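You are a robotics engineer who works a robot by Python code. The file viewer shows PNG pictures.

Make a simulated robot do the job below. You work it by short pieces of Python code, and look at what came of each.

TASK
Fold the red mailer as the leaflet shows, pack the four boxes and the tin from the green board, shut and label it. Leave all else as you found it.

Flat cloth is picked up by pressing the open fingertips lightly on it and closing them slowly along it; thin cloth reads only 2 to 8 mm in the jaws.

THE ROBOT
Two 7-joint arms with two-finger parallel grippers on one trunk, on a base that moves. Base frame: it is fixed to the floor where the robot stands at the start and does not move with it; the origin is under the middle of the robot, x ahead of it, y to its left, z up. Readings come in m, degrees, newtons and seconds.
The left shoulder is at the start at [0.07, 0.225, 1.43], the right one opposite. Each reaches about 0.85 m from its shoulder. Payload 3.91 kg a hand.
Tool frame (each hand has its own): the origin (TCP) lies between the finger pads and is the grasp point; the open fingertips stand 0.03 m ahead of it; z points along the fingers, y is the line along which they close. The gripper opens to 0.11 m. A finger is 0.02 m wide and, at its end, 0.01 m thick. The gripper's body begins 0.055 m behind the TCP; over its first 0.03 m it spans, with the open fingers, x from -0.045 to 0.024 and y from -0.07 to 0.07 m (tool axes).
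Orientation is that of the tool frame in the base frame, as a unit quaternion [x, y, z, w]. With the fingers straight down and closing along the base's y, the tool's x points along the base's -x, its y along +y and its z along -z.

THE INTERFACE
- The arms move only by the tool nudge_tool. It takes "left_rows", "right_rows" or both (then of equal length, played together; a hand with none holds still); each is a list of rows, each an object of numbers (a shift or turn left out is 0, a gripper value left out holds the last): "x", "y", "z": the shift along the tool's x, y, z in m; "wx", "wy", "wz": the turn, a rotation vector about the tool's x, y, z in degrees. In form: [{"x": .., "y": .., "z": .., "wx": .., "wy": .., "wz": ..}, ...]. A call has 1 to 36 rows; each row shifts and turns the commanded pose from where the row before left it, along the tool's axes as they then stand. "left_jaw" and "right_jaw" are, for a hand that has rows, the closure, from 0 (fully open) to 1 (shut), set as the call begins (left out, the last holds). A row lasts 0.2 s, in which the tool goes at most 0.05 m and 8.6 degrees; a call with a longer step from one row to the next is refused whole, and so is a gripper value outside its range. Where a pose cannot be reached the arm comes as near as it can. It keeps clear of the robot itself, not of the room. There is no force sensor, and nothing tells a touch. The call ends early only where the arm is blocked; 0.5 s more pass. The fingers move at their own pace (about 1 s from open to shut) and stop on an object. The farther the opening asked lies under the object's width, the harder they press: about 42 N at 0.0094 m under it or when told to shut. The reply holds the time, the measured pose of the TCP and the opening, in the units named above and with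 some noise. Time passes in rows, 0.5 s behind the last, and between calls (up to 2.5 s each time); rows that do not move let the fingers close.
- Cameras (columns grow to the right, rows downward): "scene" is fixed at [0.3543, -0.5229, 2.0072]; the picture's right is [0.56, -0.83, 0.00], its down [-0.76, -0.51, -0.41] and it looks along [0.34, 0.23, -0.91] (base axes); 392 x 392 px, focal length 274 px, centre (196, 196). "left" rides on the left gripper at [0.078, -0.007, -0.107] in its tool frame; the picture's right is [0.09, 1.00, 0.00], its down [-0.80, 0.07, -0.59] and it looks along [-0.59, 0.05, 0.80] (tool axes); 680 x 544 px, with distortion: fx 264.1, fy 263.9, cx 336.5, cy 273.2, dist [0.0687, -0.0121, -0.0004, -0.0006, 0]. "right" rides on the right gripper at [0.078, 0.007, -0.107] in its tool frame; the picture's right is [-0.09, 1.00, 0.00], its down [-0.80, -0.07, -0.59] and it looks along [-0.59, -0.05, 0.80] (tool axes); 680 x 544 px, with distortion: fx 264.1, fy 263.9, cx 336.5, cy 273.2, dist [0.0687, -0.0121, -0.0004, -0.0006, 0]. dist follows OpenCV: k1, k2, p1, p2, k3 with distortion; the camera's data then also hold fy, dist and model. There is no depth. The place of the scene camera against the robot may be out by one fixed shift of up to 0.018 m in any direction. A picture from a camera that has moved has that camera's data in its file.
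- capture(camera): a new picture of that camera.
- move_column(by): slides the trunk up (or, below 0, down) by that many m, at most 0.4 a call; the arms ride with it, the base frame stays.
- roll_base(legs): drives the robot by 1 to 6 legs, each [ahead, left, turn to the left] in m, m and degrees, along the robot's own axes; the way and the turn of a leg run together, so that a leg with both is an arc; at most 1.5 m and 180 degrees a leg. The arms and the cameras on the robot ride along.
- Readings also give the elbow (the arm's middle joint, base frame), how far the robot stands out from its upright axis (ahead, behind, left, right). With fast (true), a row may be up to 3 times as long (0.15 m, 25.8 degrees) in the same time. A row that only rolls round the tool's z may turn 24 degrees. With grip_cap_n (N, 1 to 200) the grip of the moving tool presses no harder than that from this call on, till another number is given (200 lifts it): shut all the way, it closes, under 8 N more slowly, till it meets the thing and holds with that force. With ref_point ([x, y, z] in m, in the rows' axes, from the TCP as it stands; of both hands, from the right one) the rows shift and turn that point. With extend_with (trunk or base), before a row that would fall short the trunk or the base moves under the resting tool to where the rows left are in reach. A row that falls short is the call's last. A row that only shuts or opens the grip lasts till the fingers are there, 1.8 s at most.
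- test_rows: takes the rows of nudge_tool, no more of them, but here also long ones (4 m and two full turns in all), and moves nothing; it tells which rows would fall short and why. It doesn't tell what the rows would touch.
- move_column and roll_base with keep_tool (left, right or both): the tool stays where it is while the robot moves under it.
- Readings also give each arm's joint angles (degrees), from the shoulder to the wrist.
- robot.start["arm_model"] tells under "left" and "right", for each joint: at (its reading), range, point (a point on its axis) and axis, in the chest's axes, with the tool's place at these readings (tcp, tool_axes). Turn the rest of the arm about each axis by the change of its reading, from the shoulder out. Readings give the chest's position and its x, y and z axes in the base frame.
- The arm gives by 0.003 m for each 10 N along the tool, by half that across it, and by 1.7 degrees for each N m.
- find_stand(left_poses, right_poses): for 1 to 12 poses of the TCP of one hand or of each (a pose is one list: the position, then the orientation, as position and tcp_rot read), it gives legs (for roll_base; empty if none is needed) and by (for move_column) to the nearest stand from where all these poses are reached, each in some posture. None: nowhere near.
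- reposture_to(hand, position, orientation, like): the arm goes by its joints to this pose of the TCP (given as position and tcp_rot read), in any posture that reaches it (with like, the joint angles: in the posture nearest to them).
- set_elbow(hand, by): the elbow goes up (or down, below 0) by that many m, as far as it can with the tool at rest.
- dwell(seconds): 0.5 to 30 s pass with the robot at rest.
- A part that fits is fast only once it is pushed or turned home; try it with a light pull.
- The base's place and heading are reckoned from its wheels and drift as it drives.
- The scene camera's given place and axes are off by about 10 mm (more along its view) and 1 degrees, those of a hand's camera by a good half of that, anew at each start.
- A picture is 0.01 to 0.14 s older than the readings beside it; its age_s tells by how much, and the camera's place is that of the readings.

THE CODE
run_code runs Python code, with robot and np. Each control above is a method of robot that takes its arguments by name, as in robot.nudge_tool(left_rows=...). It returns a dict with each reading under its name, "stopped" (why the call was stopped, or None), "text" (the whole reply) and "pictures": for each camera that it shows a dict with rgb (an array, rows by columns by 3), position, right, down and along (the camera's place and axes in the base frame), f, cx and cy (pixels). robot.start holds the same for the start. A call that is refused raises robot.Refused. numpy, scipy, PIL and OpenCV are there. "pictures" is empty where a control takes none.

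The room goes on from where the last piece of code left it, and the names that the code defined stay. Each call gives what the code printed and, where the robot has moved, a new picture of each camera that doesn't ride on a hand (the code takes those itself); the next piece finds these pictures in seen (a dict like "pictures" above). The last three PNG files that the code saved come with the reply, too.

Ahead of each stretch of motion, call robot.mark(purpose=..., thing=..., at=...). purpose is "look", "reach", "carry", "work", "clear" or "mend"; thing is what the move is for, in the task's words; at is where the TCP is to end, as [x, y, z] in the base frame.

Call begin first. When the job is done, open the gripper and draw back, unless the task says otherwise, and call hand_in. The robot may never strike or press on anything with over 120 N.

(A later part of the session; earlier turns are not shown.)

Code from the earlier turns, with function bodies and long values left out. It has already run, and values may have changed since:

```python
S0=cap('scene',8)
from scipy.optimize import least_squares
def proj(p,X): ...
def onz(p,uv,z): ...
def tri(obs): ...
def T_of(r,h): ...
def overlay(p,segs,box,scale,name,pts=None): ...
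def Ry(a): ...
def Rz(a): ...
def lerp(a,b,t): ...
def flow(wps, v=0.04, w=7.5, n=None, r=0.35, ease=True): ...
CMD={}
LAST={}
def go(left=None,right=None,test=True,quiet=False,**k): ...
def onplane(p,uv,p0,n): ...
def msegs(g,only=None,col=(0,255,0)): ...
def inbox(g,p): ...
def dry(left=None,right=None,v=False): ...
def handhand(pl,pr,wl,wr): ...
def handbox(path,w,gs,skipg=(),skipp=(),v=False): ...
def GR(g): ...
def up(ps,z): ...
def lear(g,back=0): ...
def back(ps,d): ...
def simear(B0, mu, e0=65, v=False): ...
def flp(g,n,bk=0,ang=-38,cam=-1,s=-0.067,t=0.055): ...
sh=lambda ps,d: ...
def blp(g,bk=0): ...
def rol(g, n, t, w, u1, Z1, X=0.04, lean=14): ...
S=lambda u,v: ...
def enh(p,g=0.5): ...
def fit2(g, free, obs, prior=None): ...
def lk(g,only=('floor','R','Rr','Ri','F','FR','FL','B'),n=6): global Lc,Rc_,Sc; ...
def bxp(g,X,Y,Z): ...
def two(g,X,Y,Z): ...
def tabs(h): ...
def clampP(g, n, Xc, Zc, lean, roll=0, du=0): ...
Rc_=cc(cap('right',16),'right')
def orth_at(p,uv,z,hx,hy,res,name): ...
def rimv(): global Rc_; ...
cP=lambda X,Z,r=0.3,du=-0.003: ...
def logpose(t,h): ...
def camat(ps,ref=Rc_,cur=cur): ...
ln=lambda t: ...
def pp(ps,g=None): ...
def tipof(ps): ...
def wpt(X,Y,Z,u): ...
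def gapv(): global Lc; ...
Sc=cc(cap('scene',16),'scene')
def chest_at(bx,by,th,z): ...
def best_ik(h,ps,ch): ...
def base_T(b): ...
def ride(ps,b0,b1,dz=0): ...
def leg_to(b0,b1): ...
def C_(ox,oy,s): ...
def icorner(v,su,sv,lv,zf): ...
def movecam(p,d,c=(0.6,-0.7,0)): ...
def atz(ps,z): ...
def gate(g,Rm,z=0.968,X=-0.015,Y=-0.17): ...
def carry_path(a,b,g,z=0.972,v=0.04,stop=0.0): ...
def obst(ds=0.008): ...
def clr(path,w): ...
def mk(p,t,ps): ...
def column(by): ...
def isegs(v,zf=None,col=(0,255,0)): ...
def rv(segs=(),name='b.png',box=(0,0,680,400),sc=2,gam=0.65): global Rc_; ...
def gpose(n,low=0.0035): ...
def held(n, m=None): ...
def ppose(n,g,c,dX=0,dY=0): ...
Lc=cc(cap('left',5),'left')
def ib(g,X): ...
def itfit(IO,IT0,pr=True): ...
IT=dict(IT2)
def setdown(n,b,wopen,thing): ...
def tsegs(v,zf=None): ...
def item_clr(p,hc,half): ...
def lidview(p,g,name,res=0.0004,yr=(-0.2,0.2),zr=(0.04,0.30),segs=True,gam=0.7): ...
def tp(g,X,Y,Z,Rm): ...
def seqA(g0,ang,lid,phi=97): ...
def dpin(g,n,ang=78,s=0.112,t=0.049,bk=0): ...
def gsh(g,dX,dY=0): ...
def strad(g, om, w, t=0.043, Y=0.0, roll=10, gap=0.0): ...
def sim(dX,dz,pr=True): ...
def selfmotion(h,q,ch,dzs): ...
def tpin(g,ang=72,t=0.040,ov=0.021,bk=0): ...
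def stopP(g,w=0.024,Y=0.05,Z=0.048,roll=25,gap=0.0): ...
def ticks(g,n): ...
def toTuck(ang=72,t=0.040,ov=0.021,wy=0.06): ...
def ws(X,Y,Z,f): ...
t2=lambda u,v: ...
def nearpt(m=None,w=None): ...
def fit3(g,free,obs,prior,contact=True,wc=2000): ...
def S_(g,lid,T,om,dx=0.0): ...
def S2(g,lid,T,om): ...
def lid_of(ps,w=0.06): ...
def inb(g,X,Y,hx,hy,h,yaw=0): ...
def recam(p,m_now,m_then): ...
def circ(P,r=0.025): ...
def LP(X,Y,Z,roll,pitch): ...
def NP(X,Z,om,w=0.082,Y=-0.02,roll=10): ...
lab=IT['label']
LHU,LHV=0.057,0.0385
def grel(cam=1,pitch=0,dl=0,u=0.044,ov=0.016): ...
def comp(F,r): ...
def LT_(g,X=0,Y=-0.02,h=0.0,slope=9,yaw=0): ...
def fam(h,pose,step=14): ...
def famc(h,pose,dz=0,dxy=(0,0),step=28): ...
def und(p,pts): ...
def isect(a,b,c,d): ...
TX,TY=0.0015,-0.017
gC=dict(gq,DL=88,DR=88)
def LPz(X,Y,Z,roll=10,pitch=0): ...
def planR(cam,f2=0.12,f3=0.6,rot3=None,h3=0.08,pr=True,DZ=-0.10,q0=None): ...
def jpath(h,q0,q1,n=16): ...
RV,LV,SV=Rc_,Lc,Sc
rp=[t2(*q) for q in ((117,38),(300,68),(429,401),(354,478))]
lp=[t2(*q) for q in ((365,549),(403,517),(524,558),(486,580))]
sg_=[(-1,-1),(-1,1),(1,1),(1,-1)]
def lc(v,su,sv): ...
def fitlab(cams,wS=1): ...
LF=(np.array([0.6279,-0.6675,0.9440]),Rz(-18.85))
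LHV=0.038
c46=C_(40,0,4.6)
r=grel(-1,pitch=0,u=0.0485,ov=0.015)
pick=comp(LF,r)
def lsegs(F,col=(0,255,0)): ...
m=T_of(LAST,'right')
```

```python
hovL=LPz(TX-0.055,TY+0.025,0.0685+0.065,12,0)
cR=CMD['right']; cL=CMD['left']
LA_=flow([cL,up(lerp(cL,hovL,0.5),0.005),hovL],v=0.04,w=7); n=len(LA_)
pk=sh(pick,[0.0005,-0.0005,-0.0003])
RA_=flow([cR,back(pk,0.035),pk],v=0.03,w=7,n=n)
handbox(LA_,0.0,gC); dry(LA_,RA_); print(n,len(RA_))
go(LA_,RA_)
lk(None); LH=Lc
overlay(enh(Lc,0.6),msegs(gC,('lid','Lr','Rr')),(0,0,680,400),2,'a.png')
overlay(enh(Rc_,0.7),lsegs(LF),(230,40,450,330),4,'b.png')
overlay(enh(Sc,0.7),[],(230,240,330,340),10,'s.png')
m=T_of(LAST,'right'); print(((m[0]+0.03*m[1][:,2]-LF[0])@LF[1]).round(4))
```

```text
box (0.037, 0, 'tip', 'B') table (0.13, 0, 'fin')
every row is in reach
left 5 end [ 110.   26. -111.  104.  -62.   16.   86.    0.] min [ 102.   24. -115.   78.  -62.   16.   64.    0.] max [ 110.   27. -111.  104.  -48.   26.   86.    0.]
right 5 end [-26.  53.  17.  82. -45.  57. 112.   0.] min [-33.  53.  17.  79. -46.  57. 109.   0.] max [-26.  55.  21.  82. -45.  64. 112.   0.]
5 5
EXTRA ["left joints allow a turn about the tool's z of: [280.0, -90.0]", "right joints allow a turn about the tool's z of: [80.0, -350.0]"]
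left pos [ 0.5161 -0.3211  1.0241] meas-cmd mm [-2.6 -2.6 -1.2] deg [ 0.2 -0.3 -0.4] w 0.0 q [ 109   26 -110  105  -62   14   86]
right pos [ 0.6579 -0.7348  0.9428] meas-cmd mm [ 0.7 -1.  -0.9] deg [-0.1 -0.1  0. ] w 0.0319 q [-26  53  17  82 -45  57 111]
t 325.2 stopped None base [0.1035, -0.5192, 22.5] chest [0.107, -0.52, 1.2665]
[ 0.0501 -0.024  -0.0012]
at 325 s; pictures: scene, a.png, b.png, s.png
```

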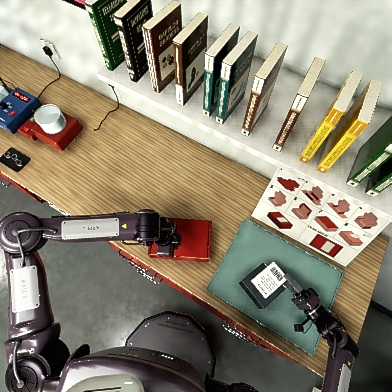

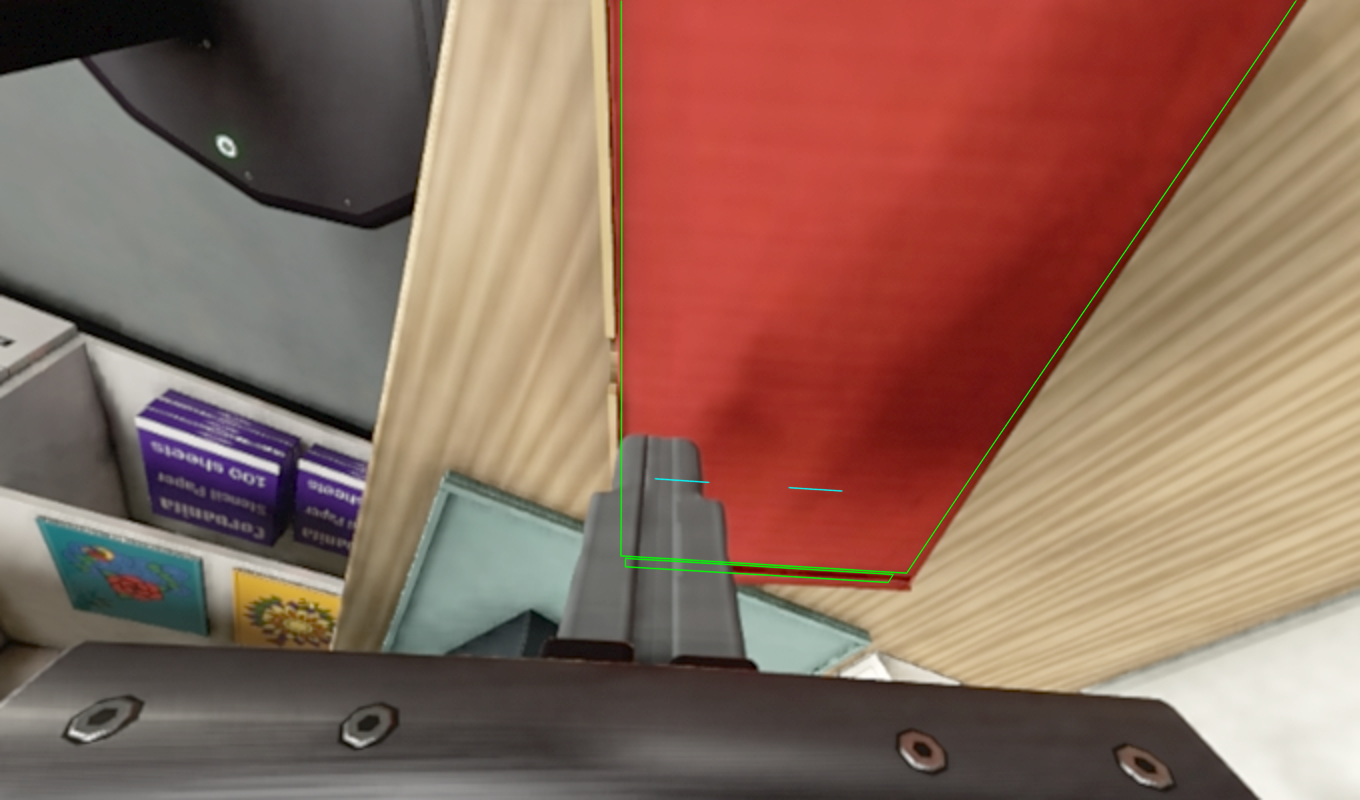

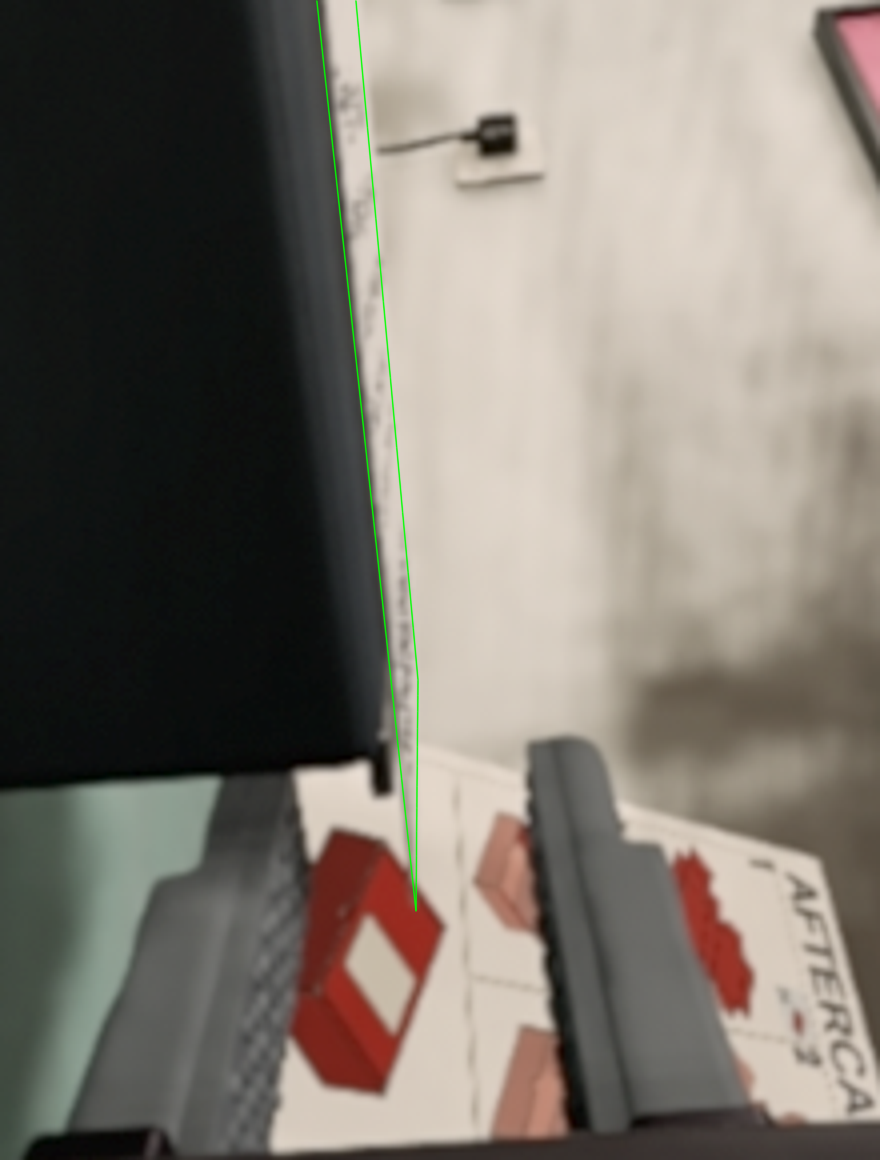

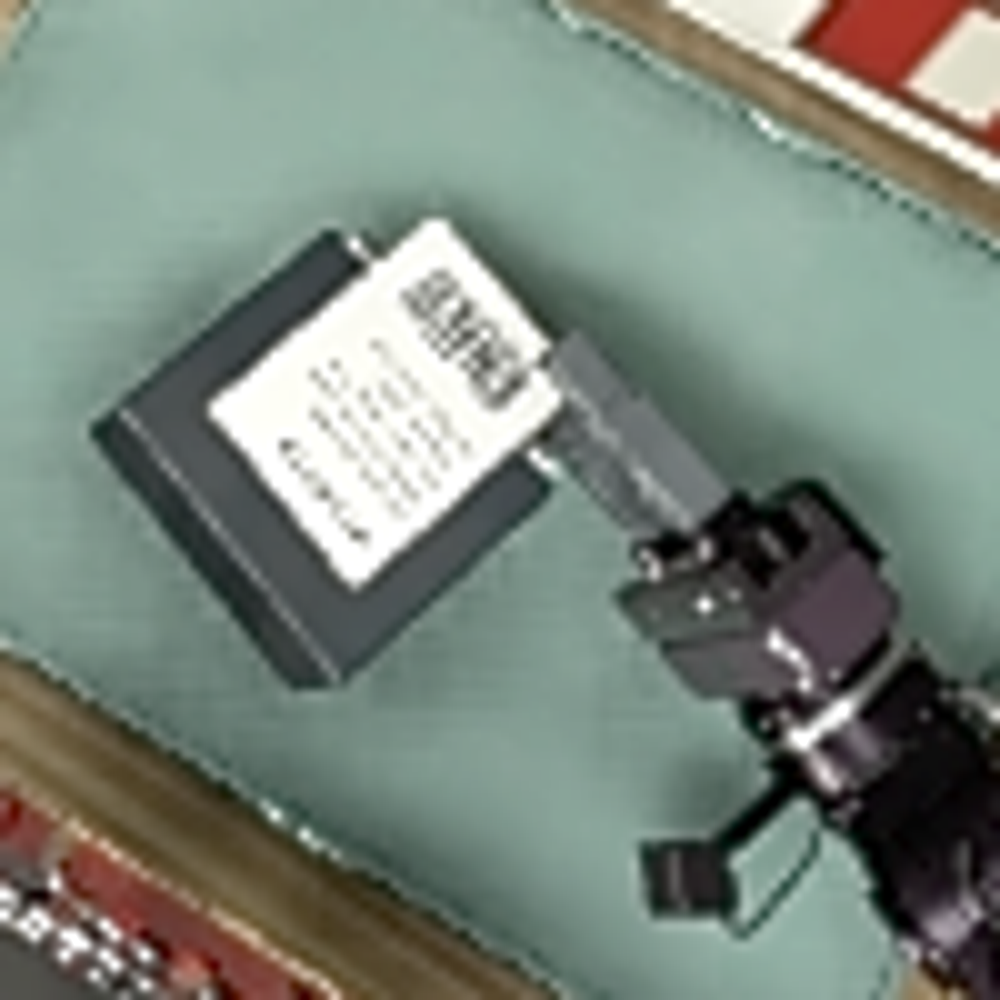

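```python
pk=sh(CMD['right'],LF[1]@np.array([-0.001,0.0015,0.001]))
go(None,[pk],right_jaw=1.0)
m=T_of(LAST,'right'); REL=(LF[1].T@(m[0]-LF[0]),LF[1].T@m[1]); print(REL[0].round(4)); oP=CMD['right'][0]-m[0]
def peelF(s,du,dz): 
    M=LF[1]@Ry(-s); return (LF[0]+LF[1]@np.array([-LHU+du,0,dz])+M@np.array([LHU,0,0]),M)
def relc(F): return comp(F,(REL[0],LF[1].T@pk[1]))
PL=[sh(relc(peelF(*a)),oP) for a in ((3,0.003,0),(7,0.008,0.001),(11,0.014,0.005),(13,0.02,0.016),(13,0.024,0.035))]
dry(None,PL)
mk('work','label',PL[-1])
go(None,PL)
lk(None)
overlay(enh(Lc,0.6),[],(0,0,680,400),2,'a.png')
overlay(enh(Rc_,0.7),lsegs(peelF(13,0.024,0.035)),(130,0,480,330),3.4,'b.png')
overlay(enh(Sc,0.7),isegs(IT['disp'],0.867,(0,255,255)),(230,240,330,340),10,'s.png')
```

```text
EXTRA ["right joints allow a turn about the tool's z of: [80.0, -350.0]"]
left pos [ 0.5161 -0.321   1.0241] meas-cmd mm [-2.6 -2.5 -1.2] deg [ 0.2 -0.3 -0.4] w 0.0 q [ 109   26 -110  105  -62   14   87]
right pos [ 0.6571 -0.7324  0.9442] meas-cmd mm [ 0.4 -0.3 -0.5] deg [0.1 0.1 0.2] w 0.0002 q [-26  53  17  82 -45  57 111]
t 326.0 stopped None base [0.1035, -0.5192, 22.5] chest [0.107, -0.5199, 1.2665]
[ 0.0486 -0.052   0.0002]
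every row is in reach
right 5 end [-29.  56.  24.  87. -43.  55. 108.   0.] min [-29.  53.  17.  82. -44.  55. 106.   0.] max [-26.  56.  24.  87. -42.  57. 110.   0.]
EXTRA ["right joints allow a turn about the tool's z of: [80.0, -340.0]"]
left pos [ 0.5161 -0.3215  1.0244] meas-cmd mm [-2.6 -3.  -0.9] deg [ 0.2 -0.3 -0.4] w 0.0 q [ 109   26 -110  105  -62   14   87]
right pos [ 0.6764 -0.7382  1.0037] meas-cmd mm [-0.4  0.7  0.2] deg [ 0.2  0.  -0.1] w 0.0002 q [-30  55  26  87 -44  55 107]
t 327.4 stopped None base [0.1035, -0.5192, 22.5] chest [0.1068, -0.52, 1.2665]
at 327 s; pictures: scene, a.png, b.png, s.png
```

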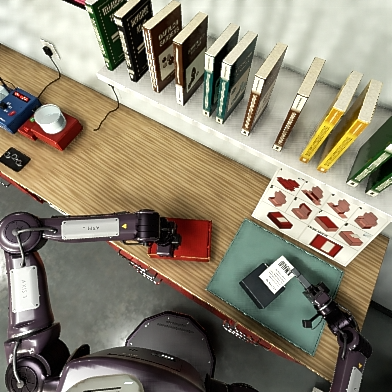

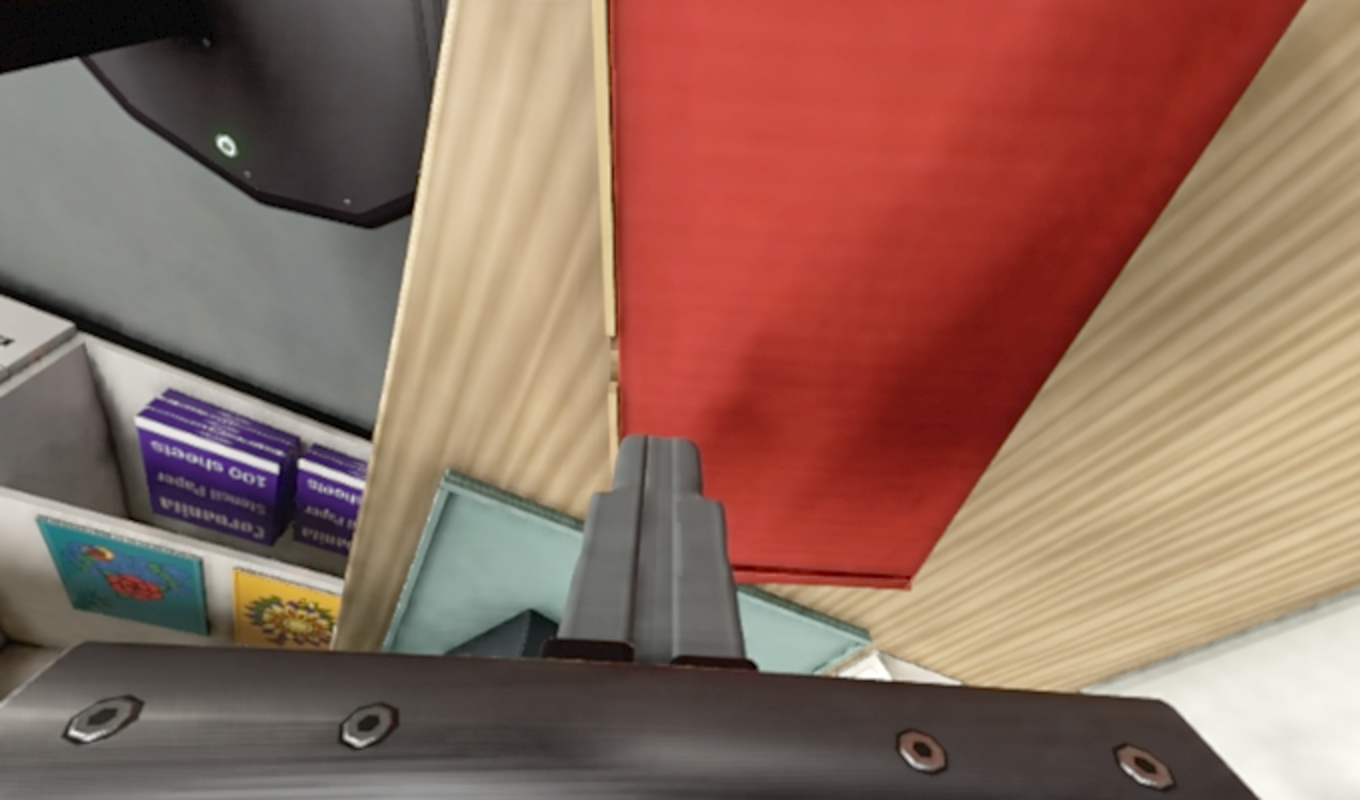

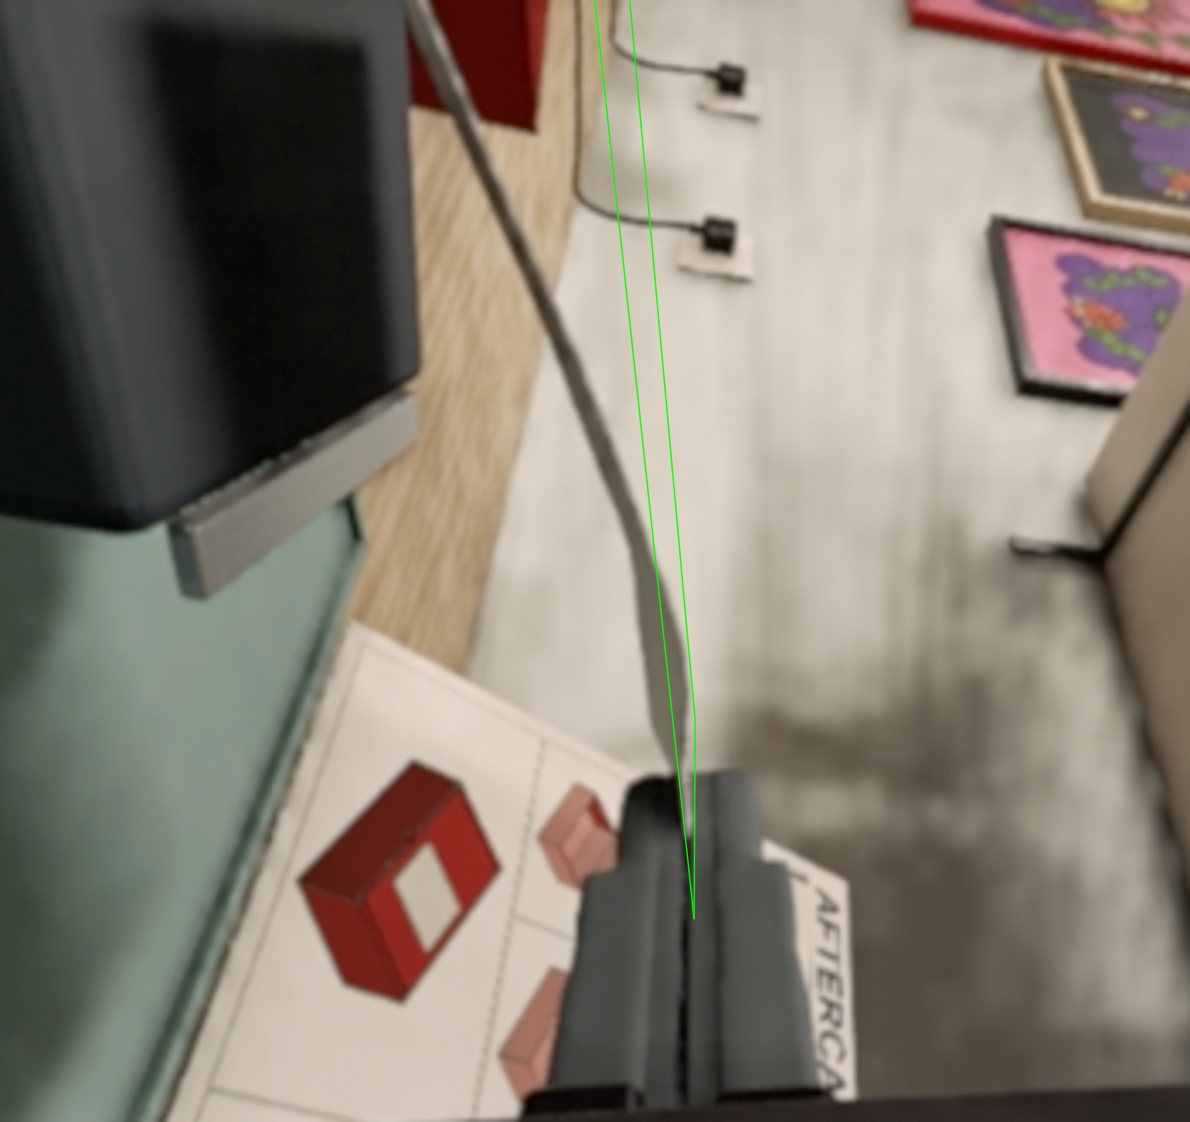

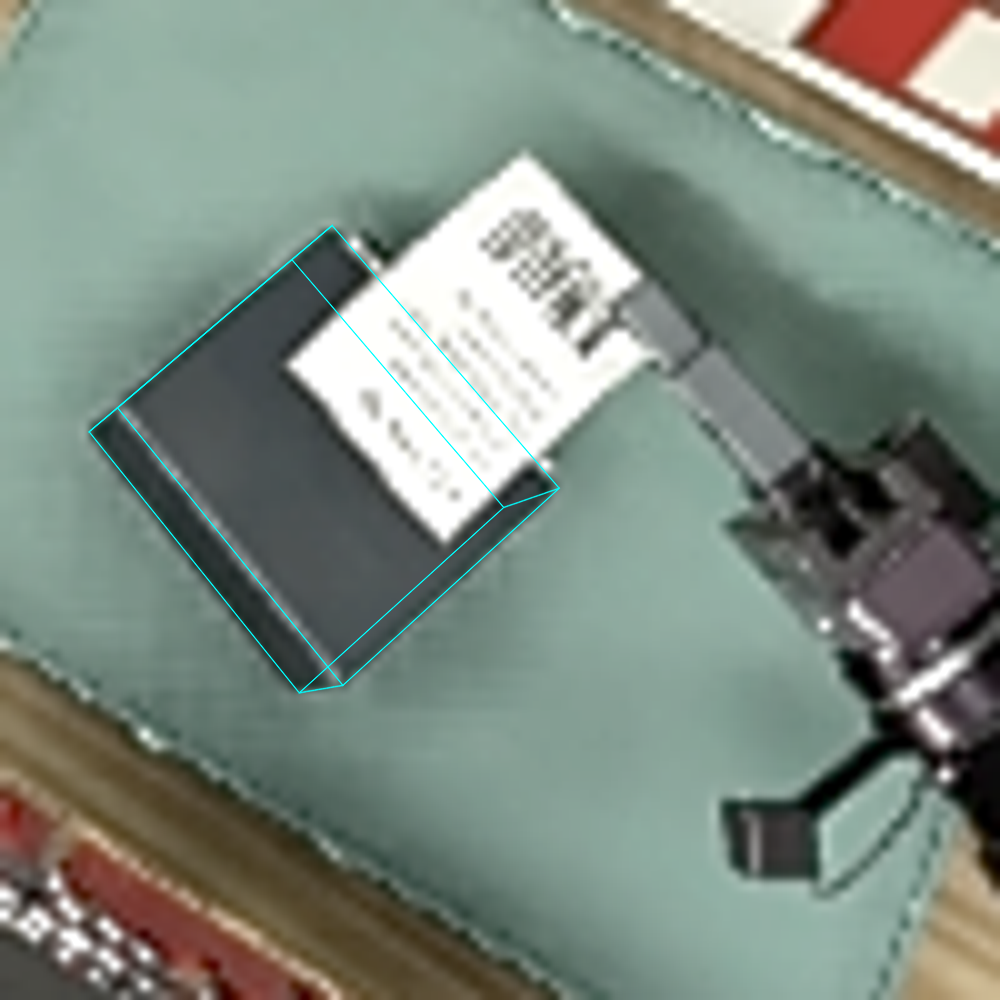

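```python
RX_,SX_=Rc_,Sc
c34=C_(130,0,3.4)
F0=peelF(13,0.024,0.035)
m=T_of(LAST,'right')
pts=[c34(*q) for q in ((405,0),(455,110),(520,250),(580,390),(630,540),(650,700),(678,790))]
X=onplane(RX_,np.array(pts),F0[0]-LHV*F0[1][:,1],F0[1][:,1]); print('in held frame',((X-F0[0])@F0[1]).round(4).tolist()); print('z',X[:,2].round(4))
overlay(enh(RX_,0.7),[],(200,0,380,280),4.2,'b.png')
c10=C_(230,240,10)
for z in (0.955,0.965):
    X=onz(SX_,np.array([c10(*q) for q in ((287,365),(445,545))]),z); print('free end',z,((X-F0[0])@F0[1]).round(4).tolist())
X=onz(SX_,np.array([c10(*q) for q in ((525,150),(642,275))]),1.005); print('held end',((X-F0[0])@F0[1]).round(4).tolist())
X=onz(S0,np.array([C_(235,255,12)(*q) for q in ((188,308),(462,80),(648,282),(365,528))]),0.944); print('S0 raw',((X-LF[0])@LF[1]).round(4).tolist())
X=onz(SV,np.array([C_(130,200,6)(*q) for q in ((727,485),(862,370),(952,470),(814,592))]),0.944); print('SV',((X-LF[0])@LF[1]).round(4).tolist())
```

```text
in held frame [[-0.0456, -0.038, -0.0166], [-0.0386, -0.038, -0.0141], [-0.0283, -0.038, -0.0102], [-0.0163, -0.038, -0.0062], [-0.0007, -0.038, -0.0028], [0.0196, -0.038, -0.0027], [0.0336, -0.038, -0.0003]]
z [0.9654 0.9694 0.9755 0.9821 0.989  0.9936 0.9991]
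free end 0.955 [[-0.0589, 0.0283, -0.0242], [-0.0563, -0.0507, -0.0248]]
free end 0.965 [[-0.0593, 0.0285, -0.0138], [-0.0567, -0.0497, -0.0144]]
held end [[0.0538, 0.0332, 0.0011], [0.0555, -0.0227, 0.0007]]
S0 raw [[-0.0663, 0.0283, 0.0], [0.0504, 0.0274, 0.0], [0.0529, -0.0531, 0.0], [-0.0668, -0.0522, 0.0]]
SV [[-0.0586, 0.0331, 0.0], [0.0545, 0.0338, 0.0], [0.0562, -0.0429, 0.0], [-0.0584, -0.0432, 0.0]]
at 327 s; pictures: b.png
```

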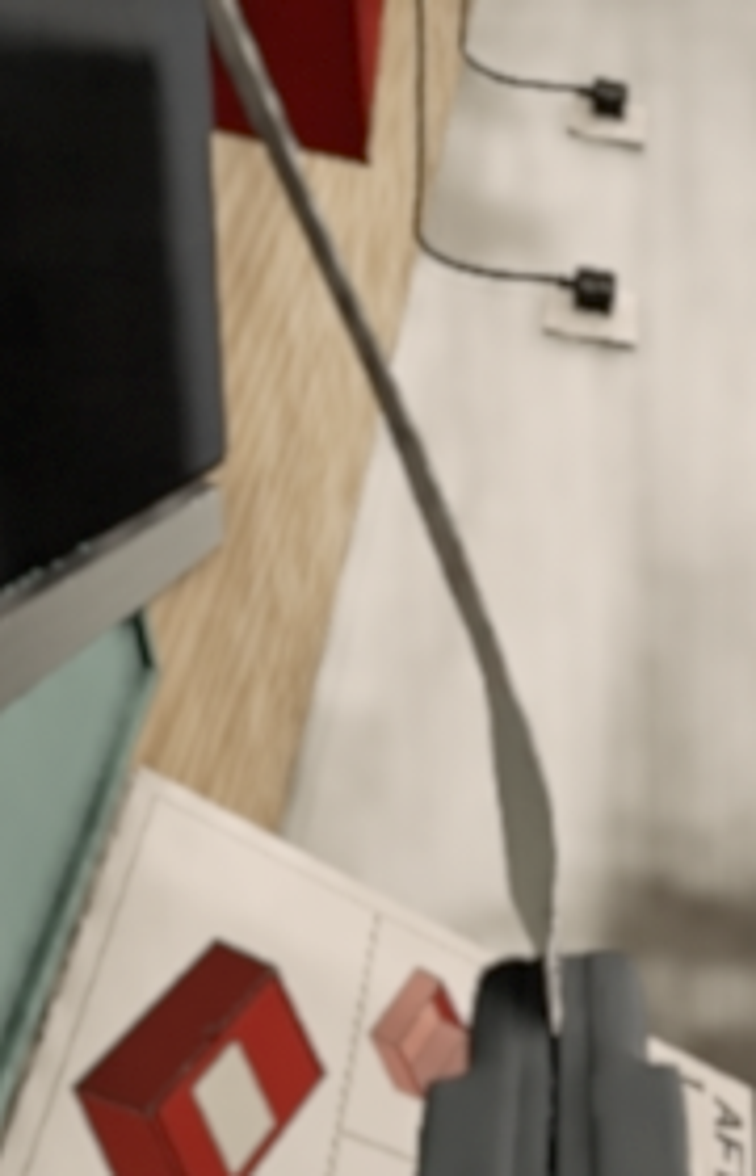

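```python
ZL=gC['z']+0.0685
def boxfit(data,g):
    # data: (camera, kind, u, v); kinds: lines X=const / Y=const on the lid plane, or points
    def f(v):
        gg=dict(g,x=v[0],y=v[1],yaw=v[2]); r_=[]
        for p_,kind,val,uv in data:
            X=np.array(inbox(gg,onz(p_,np.array([uv]),ZL+v[3])[0]))
            r_.append((X[0]-val if kind=='X' else X[1]-val)*1000)
        return np.r_[r_,v[3]/0.002]
    s=least_squares(f,[g['x'],g['y'],g['yaw'],0],x_scale=[1e-3,1e-3,1,1e-3]); print(s.x.round(4),s.fun.round(1)); return dict(g,x=s.x[0],y=s.x[1],yaw=s.x[2]),s.x[3]
D1=[(LH,'X',-0.077,t2(591,0)),(LH,'X',-0.077,t2(606,335)),(LH,'X',-0.077,t2(611,480)),(LH,'X',0.077,t2(1308,0)),(LH,'X',0.077,t2(1090,315)),(LH,'X',0.077,t2(912,580)),
    (LH,'Y',0.0108,t2(610,339)),(LH,'Y',-0.0108,t2(612,383)),(LH,'Y',-0.1195,t2(760,583)),(LH,'Y',-0.1195,t2(908,590))]
D2=[(LV,'X',-0.077,t2(132,0)),(LV,'X',-0.077,t2(390,360)),(LV,'X',0.077,t2(641,0)),(LV,'X',0.077,t2(659,350)),(LV,'Y',0.0108,t2(190,65)),(LV,'Y',-0.0108,t2(238,140)),(LV,'Y',-0.1195,t2(393,363)),(LV,'Y',-0.1195,t2(660,357))]
gD,dzL=boxfit(D1,gC); boxfit(D2,gC); boxfit(D1+D2,gC)
print(gC['x'],gC['y'],gC['yaw'])
overlay(enh(LH,0.7),[],(280,140,480,310),6,'a.png')
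overlay(enh(SV,0.7),[],(140,208,220,270),14,'s.png')
```

```text
[ 0.5736 -0.3063 29.4748 -0.0019] [-0.1  0.4  0.4 -0.1 -0.7 -0.  -2.3  2.9 -0.6 -0.  -1. ]
[ 0.575  -0.3079 29.5528 -0.0018] [-0.5  0.9  1.1 -1.5 -0.2 -0.1 -0.2  0.5 -0.9]
[ 0.5744 -0.3075 29.5324 -0.0024] [-0.2  0.2  0.1  0.2 -0.5  0.  -1.1  4.2  0.3  0.8 -0.7  0.8  1.3 -1.3 -1.1 -1.1 -1.4 -0.6 -1.2]
0.5724307149935037 -0.3053074270466151 28.719195674341083
at 327 s; pictures: a.png, s.png
```

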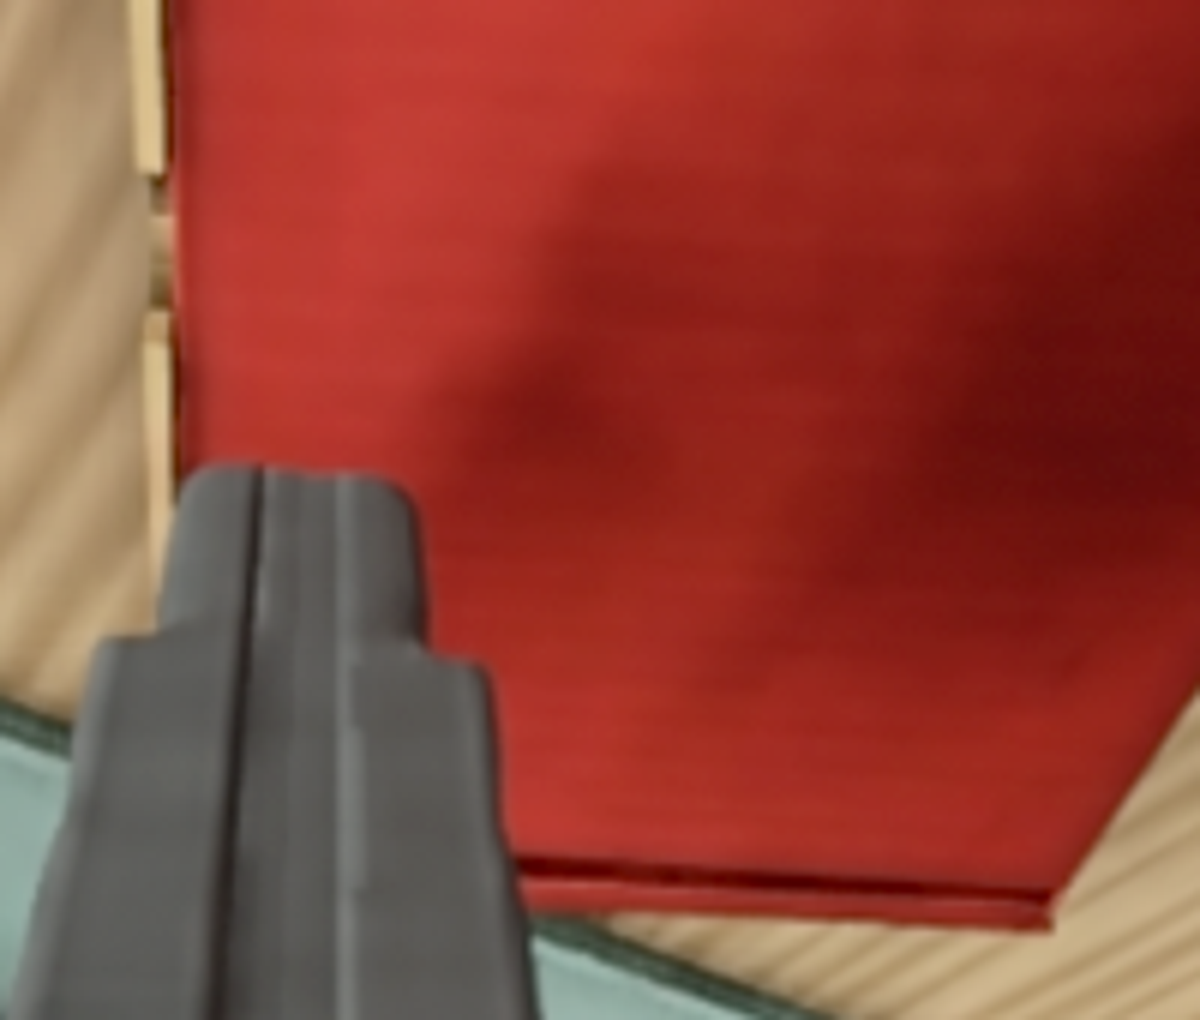

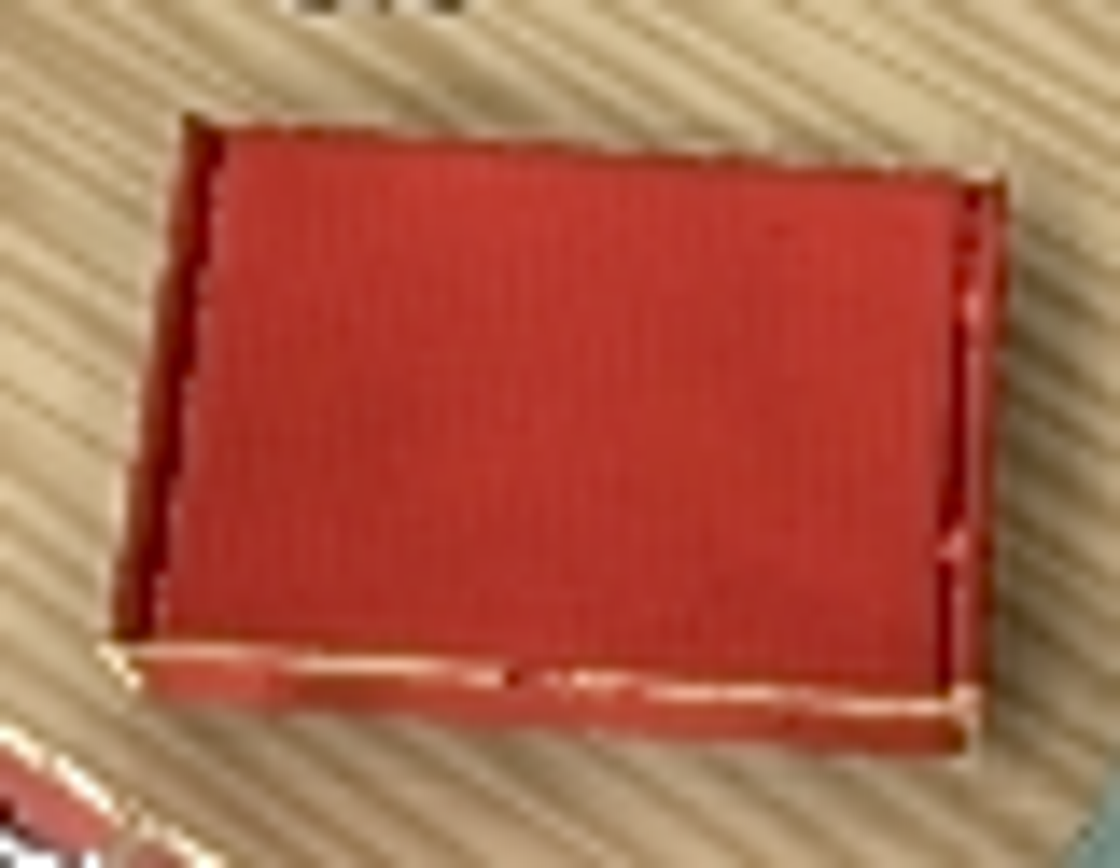

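```python
gD=dict(gC,x=0.574,y=-0.3068,yaw=29.5); Xg=GR(gD)[:,0]; Yg=GR(gD)[:,1]; ZL=0.930
def HF(X,Y,h,slope=0,yaw=0):
    p_=bxp(gD,X,Y,0); p_[2]=ZL+h; return (p_,GR(gD)@Rz(yaw)@Ry(-slope))
hov=relc(HF(TX-0.0025,TY,0.039))
cR=CMD['right']
mid=lerp(cR,hov,0.5); mid=(np.r_[mid[0][:2],1.01],mid[1])
CP=flow([cR,mid,sh(up(hov,0.02),-0.04*Yg),hov],v=0.04,w=6,r=0.45)
dry(None,CP); handbox(CP,0.001,gD); clr(CP,0.001); handhand([CMD['left']],CP,0.0,0.001)
# free end of the label on the way
Rinv=lambda ps:(ps[0]-(ps[1]@(LF[1].T@pk[1]).T)@REL[0],ps[1]@(LF[1].T@pk[1]).T)
print([round(float((Rinv(p_)[0]+Rinv(p_)[1]@np.array([-0.054,0,-0.022]))[2]),3) for p_ in CP])
mk('carry','label',hov)
go(None,CP)
lk(None); LY,RY,SY=Lc,Rc_,Sc
tgt=lsegs(HF(TX,TY,0),(0,255,255))
overlay(enh(Lc,0.7),tgt,(200,60,600,340),3.2,'a.png')
overlay(enh(Rc_,0.7),tgt,(130,0,480,330),3.4,'b.png')
overlay(enh(Sc,0.7),[],(140,200,260,300),9,'s.png')
```

```text
every row is in reach
right 12 end [ 62.  21. -76.  38. -60.  71. 100.   0.] min [-26.  21. -76.  38. -64.  51.  98.   0.] max [ 63.  59.  21.  89. -44.  73. 112.   0.]
box (0.007, 11, 'body', 'Rr') table (0.055, 11, 'body')
obst (np.float64(0.01), 2, 'body')
hands (np.float64(0.095), 11, 'tip', 'tip')
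[0.96, 0.963, 0.966, 0.969, 0.971, 0.972, 0.972, 0.971, 0.969, 0.965, 0.954, 0.947]
EXTRA ["right joints allow a turn about the tool's z of: [90.0, -360.0]"]
left pos [ 0.5161 -0.3209  1.0242] meas-cmd mm [-2.6 -2.4 -1.1] deg [ 0.2 -0.3 -0.4] w 0.0 q [ 109   26 -110  106  -63   14   87]
right pos [ 0.65  -0.344  0.97 ] meas-cmd mm [ 0.6 -0.6  0.8] deg [-0.2  0.   0.1] w 0.0002 q [ 61  23 -73  42 -61  68 100]
t 331.0 stopped None base [0.1035, -0.5192, 22.5] chest [0.1088, -0.5194, 1.2653]
at 331 s; pictures: scene, a.png, b.png, s.png
```

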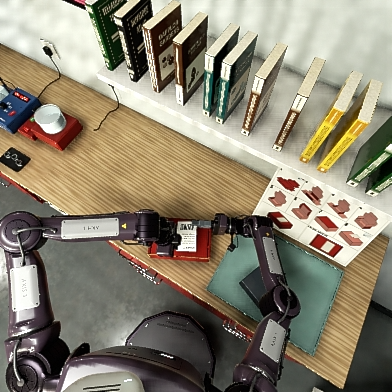

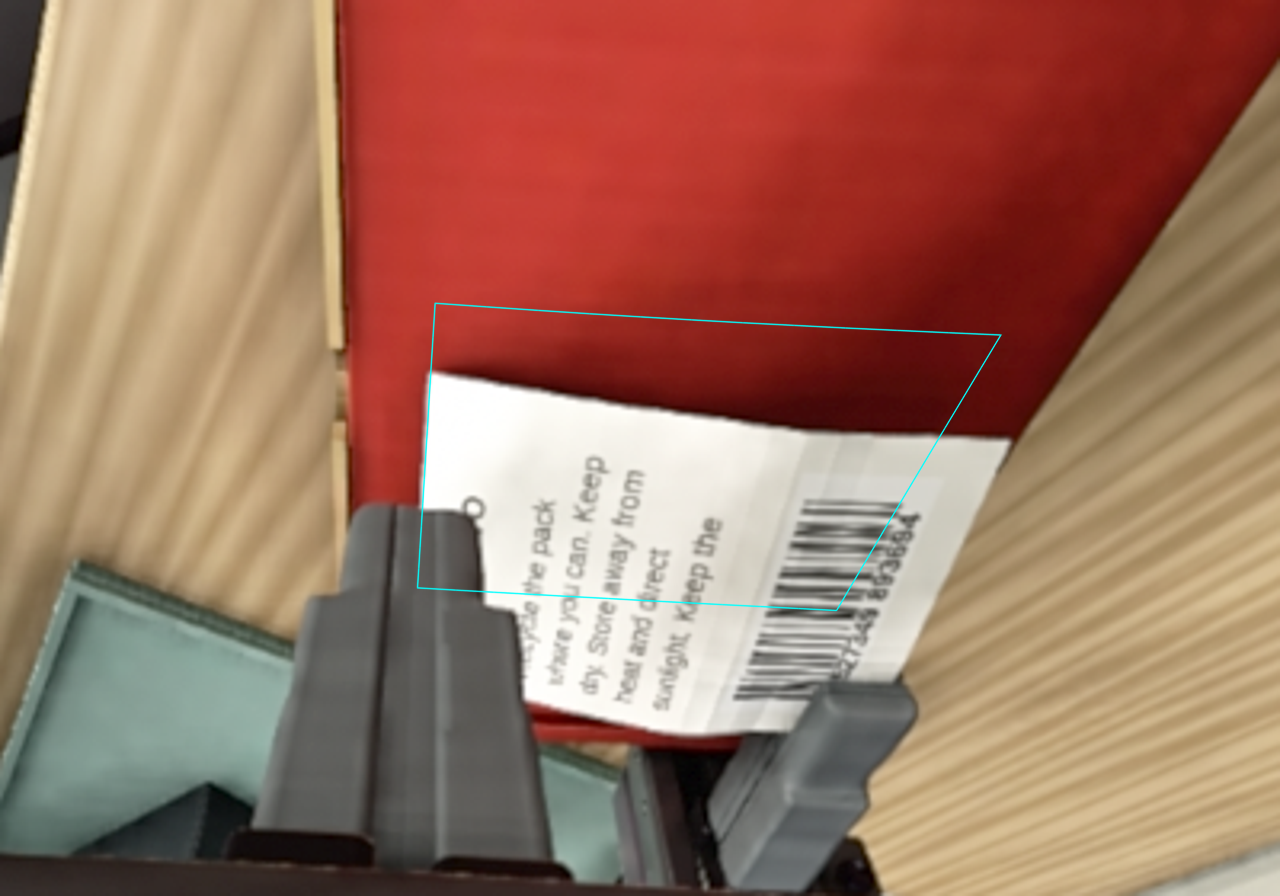

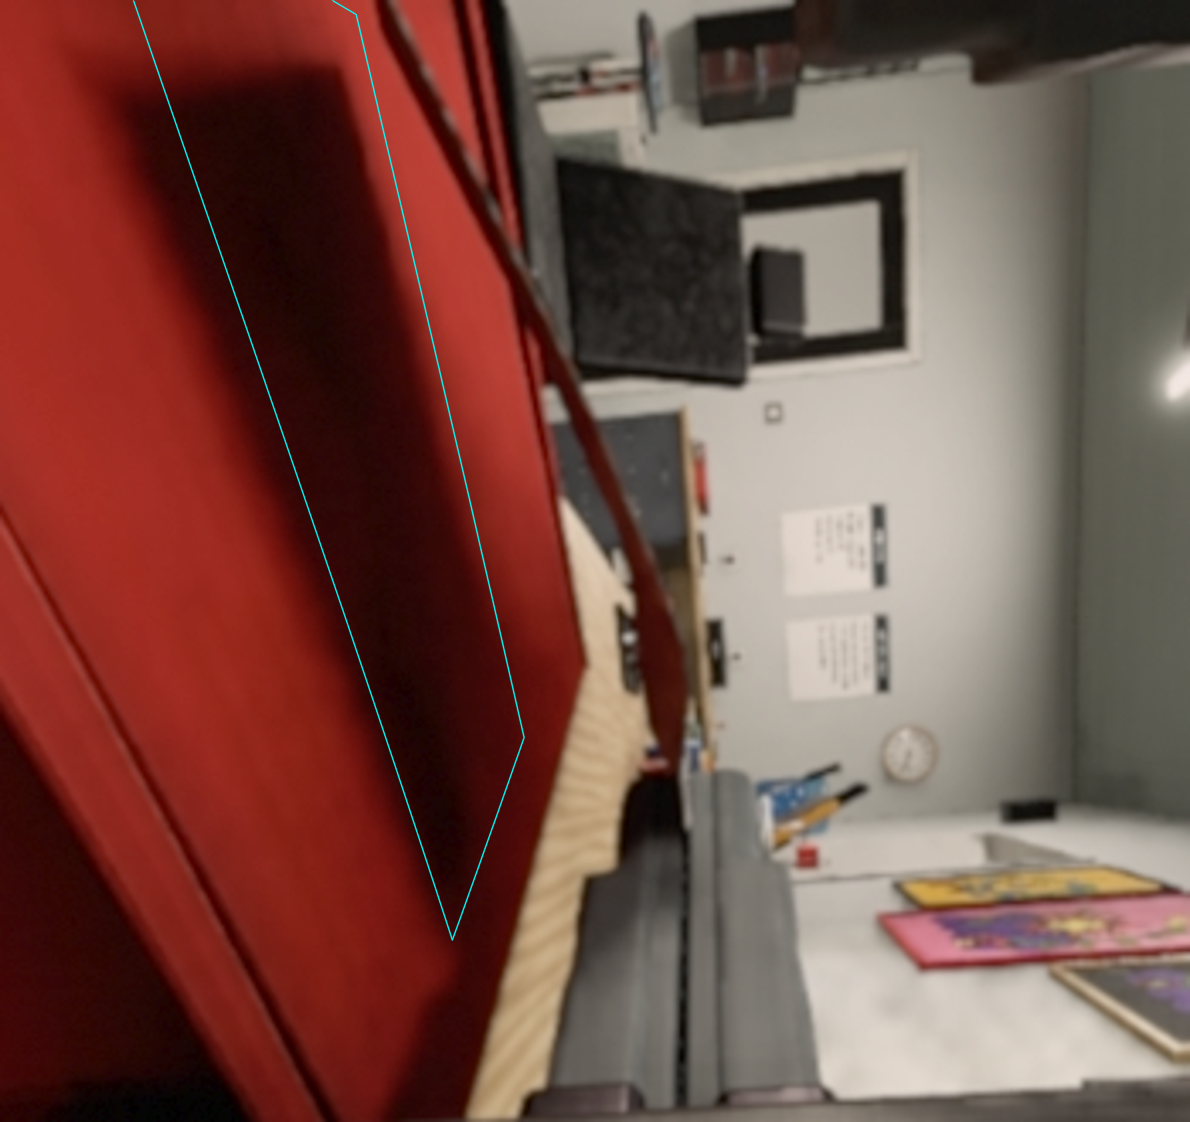

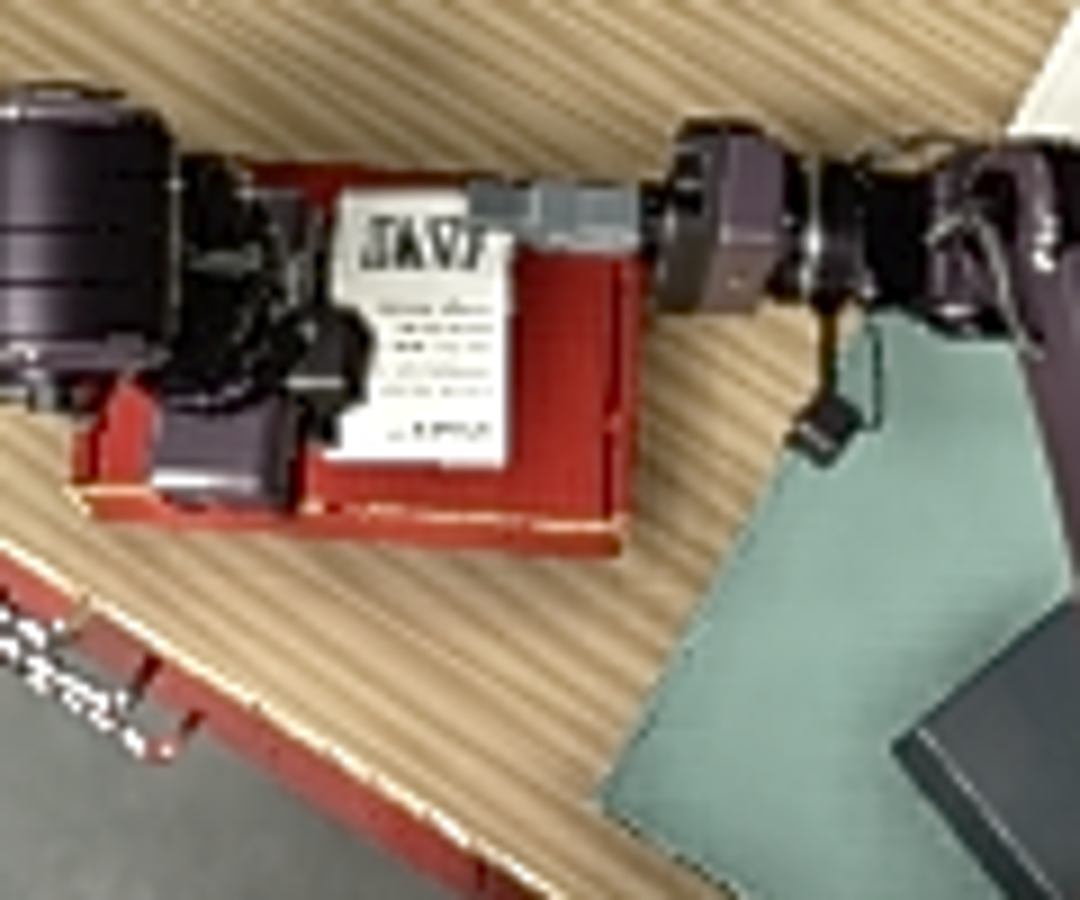

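```python
cl=C_(200,60,3.2)
def B3(X): return np.array([inbox(gD,x) for x in np.atleast_2d(X)])-[0,0,ZL-gD['z']]
pts=[c34(*q) for q in ((378,0),(440,140),(510,280),(570,400),(630,570),(650,720),(675,790))]
E=B3(onplane(RY,np.array(pts),bxp(gD,0,TY-0.038,0),Yg)); print('near edge',E.round(4).tolist())
pf=np.polyfit(E[:5,0],E[:5,2],2); hz=lambda X: min(0.040,np.polyval(pf,min(X,0.02))) if X<0.03 else 0.040
print('free end height',hz(-0.055))
def onlab(p_,uv):
    X=0
    for it in range(8):
        P_=B3(onz(p_,np.array([uv]),ZL+hz(X)))[0]; X=P_[0]
    return P_.round(4).tolist()
for nm,q in (('front-left',(428,373)),('front edge',(423,500)),('left edge',(640,405)),('left edge',(830,432)),('back-left',(1012,440)),('back edge',(903,678)),('right edge',(532,704)),('right edge',(690,735))): print(nm,onlab(LY,cl(*q)))
c9=C_(140,200,9)
for nm,q in (('S front-left',(325,460)),('S front-right',(505,467)),('S back-left',(343,190)),('S right edge',(513,245))): print(nm,onlab(SY,c9(*q)))
print('S box',B3(onz(SY,np.array([c9(*q) for q in ((68,487),(625,527),(250,160))]),ZL)).round(4).tolist())
m=T_of(LAST,'right'); print('right tip',B3(m[0]+0.03*m[1][:,2]).round(4)); m=T_of(LAST,'left'); print('left tip',B3(m[0]+0.03*m[1][:,2]).round(4))
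print('R shadow/lid: back edge of lid',B3(onz(RY,np.array([c34(*q) for q in ((583,665),(470,1110))]),ZL)).round(4).tolist())
```

```text
near edge [[-0.0461, -0.055, 0.0214], [-0.037, -0.055, 0.0244], [-0.0263, -0.055, 0.0286], [-0.0156, -0.055, 0.0329], [0.0027, -0.055, 0.0371], [0.0226, -0.055, 0.0372], [0.0338, -0.055, 0.0395]]
free end height 0.017108299108778733
front-left [-0.0562, 0.0152, 0.0166]
front edge [-0.0556, -0.0141, 0.0168]
left edge [-0.0182, 0.0199, 0.0315]
left edge [0.013, 0.0212, 0.0394]
back-left [0.0434, 0.0216, 0.04]
back edge [0.0543, -0.0383, 0.04]
right edge [-0.0244, -0.0663, 0.0295]
right edge [0.0138, -0.0632, 0.0396]
S front-left [-0.0589, 0.008, 0.0153]
S front-right [-0.0561, -0.0675, 0.0166]
S back-left [0.052, 0.0109, 0.04]
S right edge [0.0333, -0.0637, 0.04]
S box [[-0.0755, 0.1165, -0.0], [-0.0737, -0.1197, -0.0], [0.0765, 0.0575, -0.0]]
right tip [[ 0.0478 -0.0398  0.0399]]
left tip [[-0.0573  0.01    0.0649]]
R shadow/lid: back edge of lid [[0.0799, 0.1202, -0.0], [0.0837, -0.0697, -0.0]]
at 331 s; pictures: none, as the robot has not moved
```

```python
overlay(enh(RY,0.6),[],(220,0,360,260),4.6,'b.png')
near=[c34(*q) for q in ((397,0),(462,140),(532,280),(590,400),(650,560),(682,660),(688,760))]
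far=[c34(*q) for q in ((378,20),(440,150),(510,285),(570,400),(630,570),(650,720),(668,770))]
En=B3(onplane(RY,np.array(near),bxp(gD,0,-0.058,0),Yg)); Ef=B3(onplane(RY,np.array(far),bxp(gD,0,0.017,0),Yg)); print(En.round(4).tolist()); print(Ef.round(4).tolist())
def onedge(p_,uv,E):
    X=0
    for it in range(10):
        h=np.interp(X,E[:,0],E[:,2]) if X>=E[0,0] else E[0,2]+(X-E[0,0])*(E[1,2]-E[0,2])/(E[1,0]-E[0,0])
        P_=B3(onz(p_,np.array([uv]),ZL+h))[0]; X=P_[0]
    return P_.round(4).tolist()
for nm,q,E_ in (('front-left',(428,373),Ef),('left edge',(640,405),Ef),('left edge',(830,432),Ef),('back-left',(1012,440),Ef),('right edge',(532,704),En),('right edge',(690,735),En)): print(nm,onedge(LY,cl(*q),E_))
print('right fingertip top by left cam',B3(onz(LY,np.array([cl(*q) for q in ((828,684),(905,684))]),ZL+0.048)).round(4).tolist())
X,res=tri([(LY,np.array(cl(1012,440))),(SY,np.array(c9(343,190)))]); print('back-left L+S',B3(X).round(4),res)
X,res=tri([(LY,np.array(cl(428,373))),(SY,np.array(c9(325,460)))]); print('front-left L+S',B3(X).round(4),res)
```

```text
[[-0.0456, -0.058, 0.0238], [-0.0367, -0.058, 0.027], [-0.0262, -0.058, 0.0314], [-0.0158, -0.058, 0.0355], [0.0009, -0.058, 0.04], [0.0134, -0.058, 0.0426], [0.0276, -0.058, 0.0421]]
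[[-0.0542, 0.017, 0.004], [-0.0403, 0.017, 0.0091], [-0.0235, 0.017, 0.0161], [-0.0068, 0.017, 0.0231], [0.0227, 0.017, 0.0299], [0.0548, 0.017, 0.0301], [0.0675, 0.017, 0.0328]]
front-left [-0.056, 0.008, 0.0033]
left edge [-0.0148, 0.0132, 0.0197]
left edge [0.0186, 0.015, 0.029]
back-left [0.0512, 0.0158, 0.03]
right edge [-0.025, -0.0636, 0.0318]
right edge [0.0123, -0.0598, 0.0424]
right fingertip top by left cam [[0.033, -0.033, 0.048], [0.0487, -0.0317, 0.048]]
back-left L+S [[0.0571 0.012  0.0233]] [array([ 1.4, -0.3]), array([0.1, 0.2])]
front-left L+S [[-0.0563  0.0088  0.0047]] [array([-0.3, -0.2]), array([ 0. , -0.1])]
at 331 s; pictures: b.png
```

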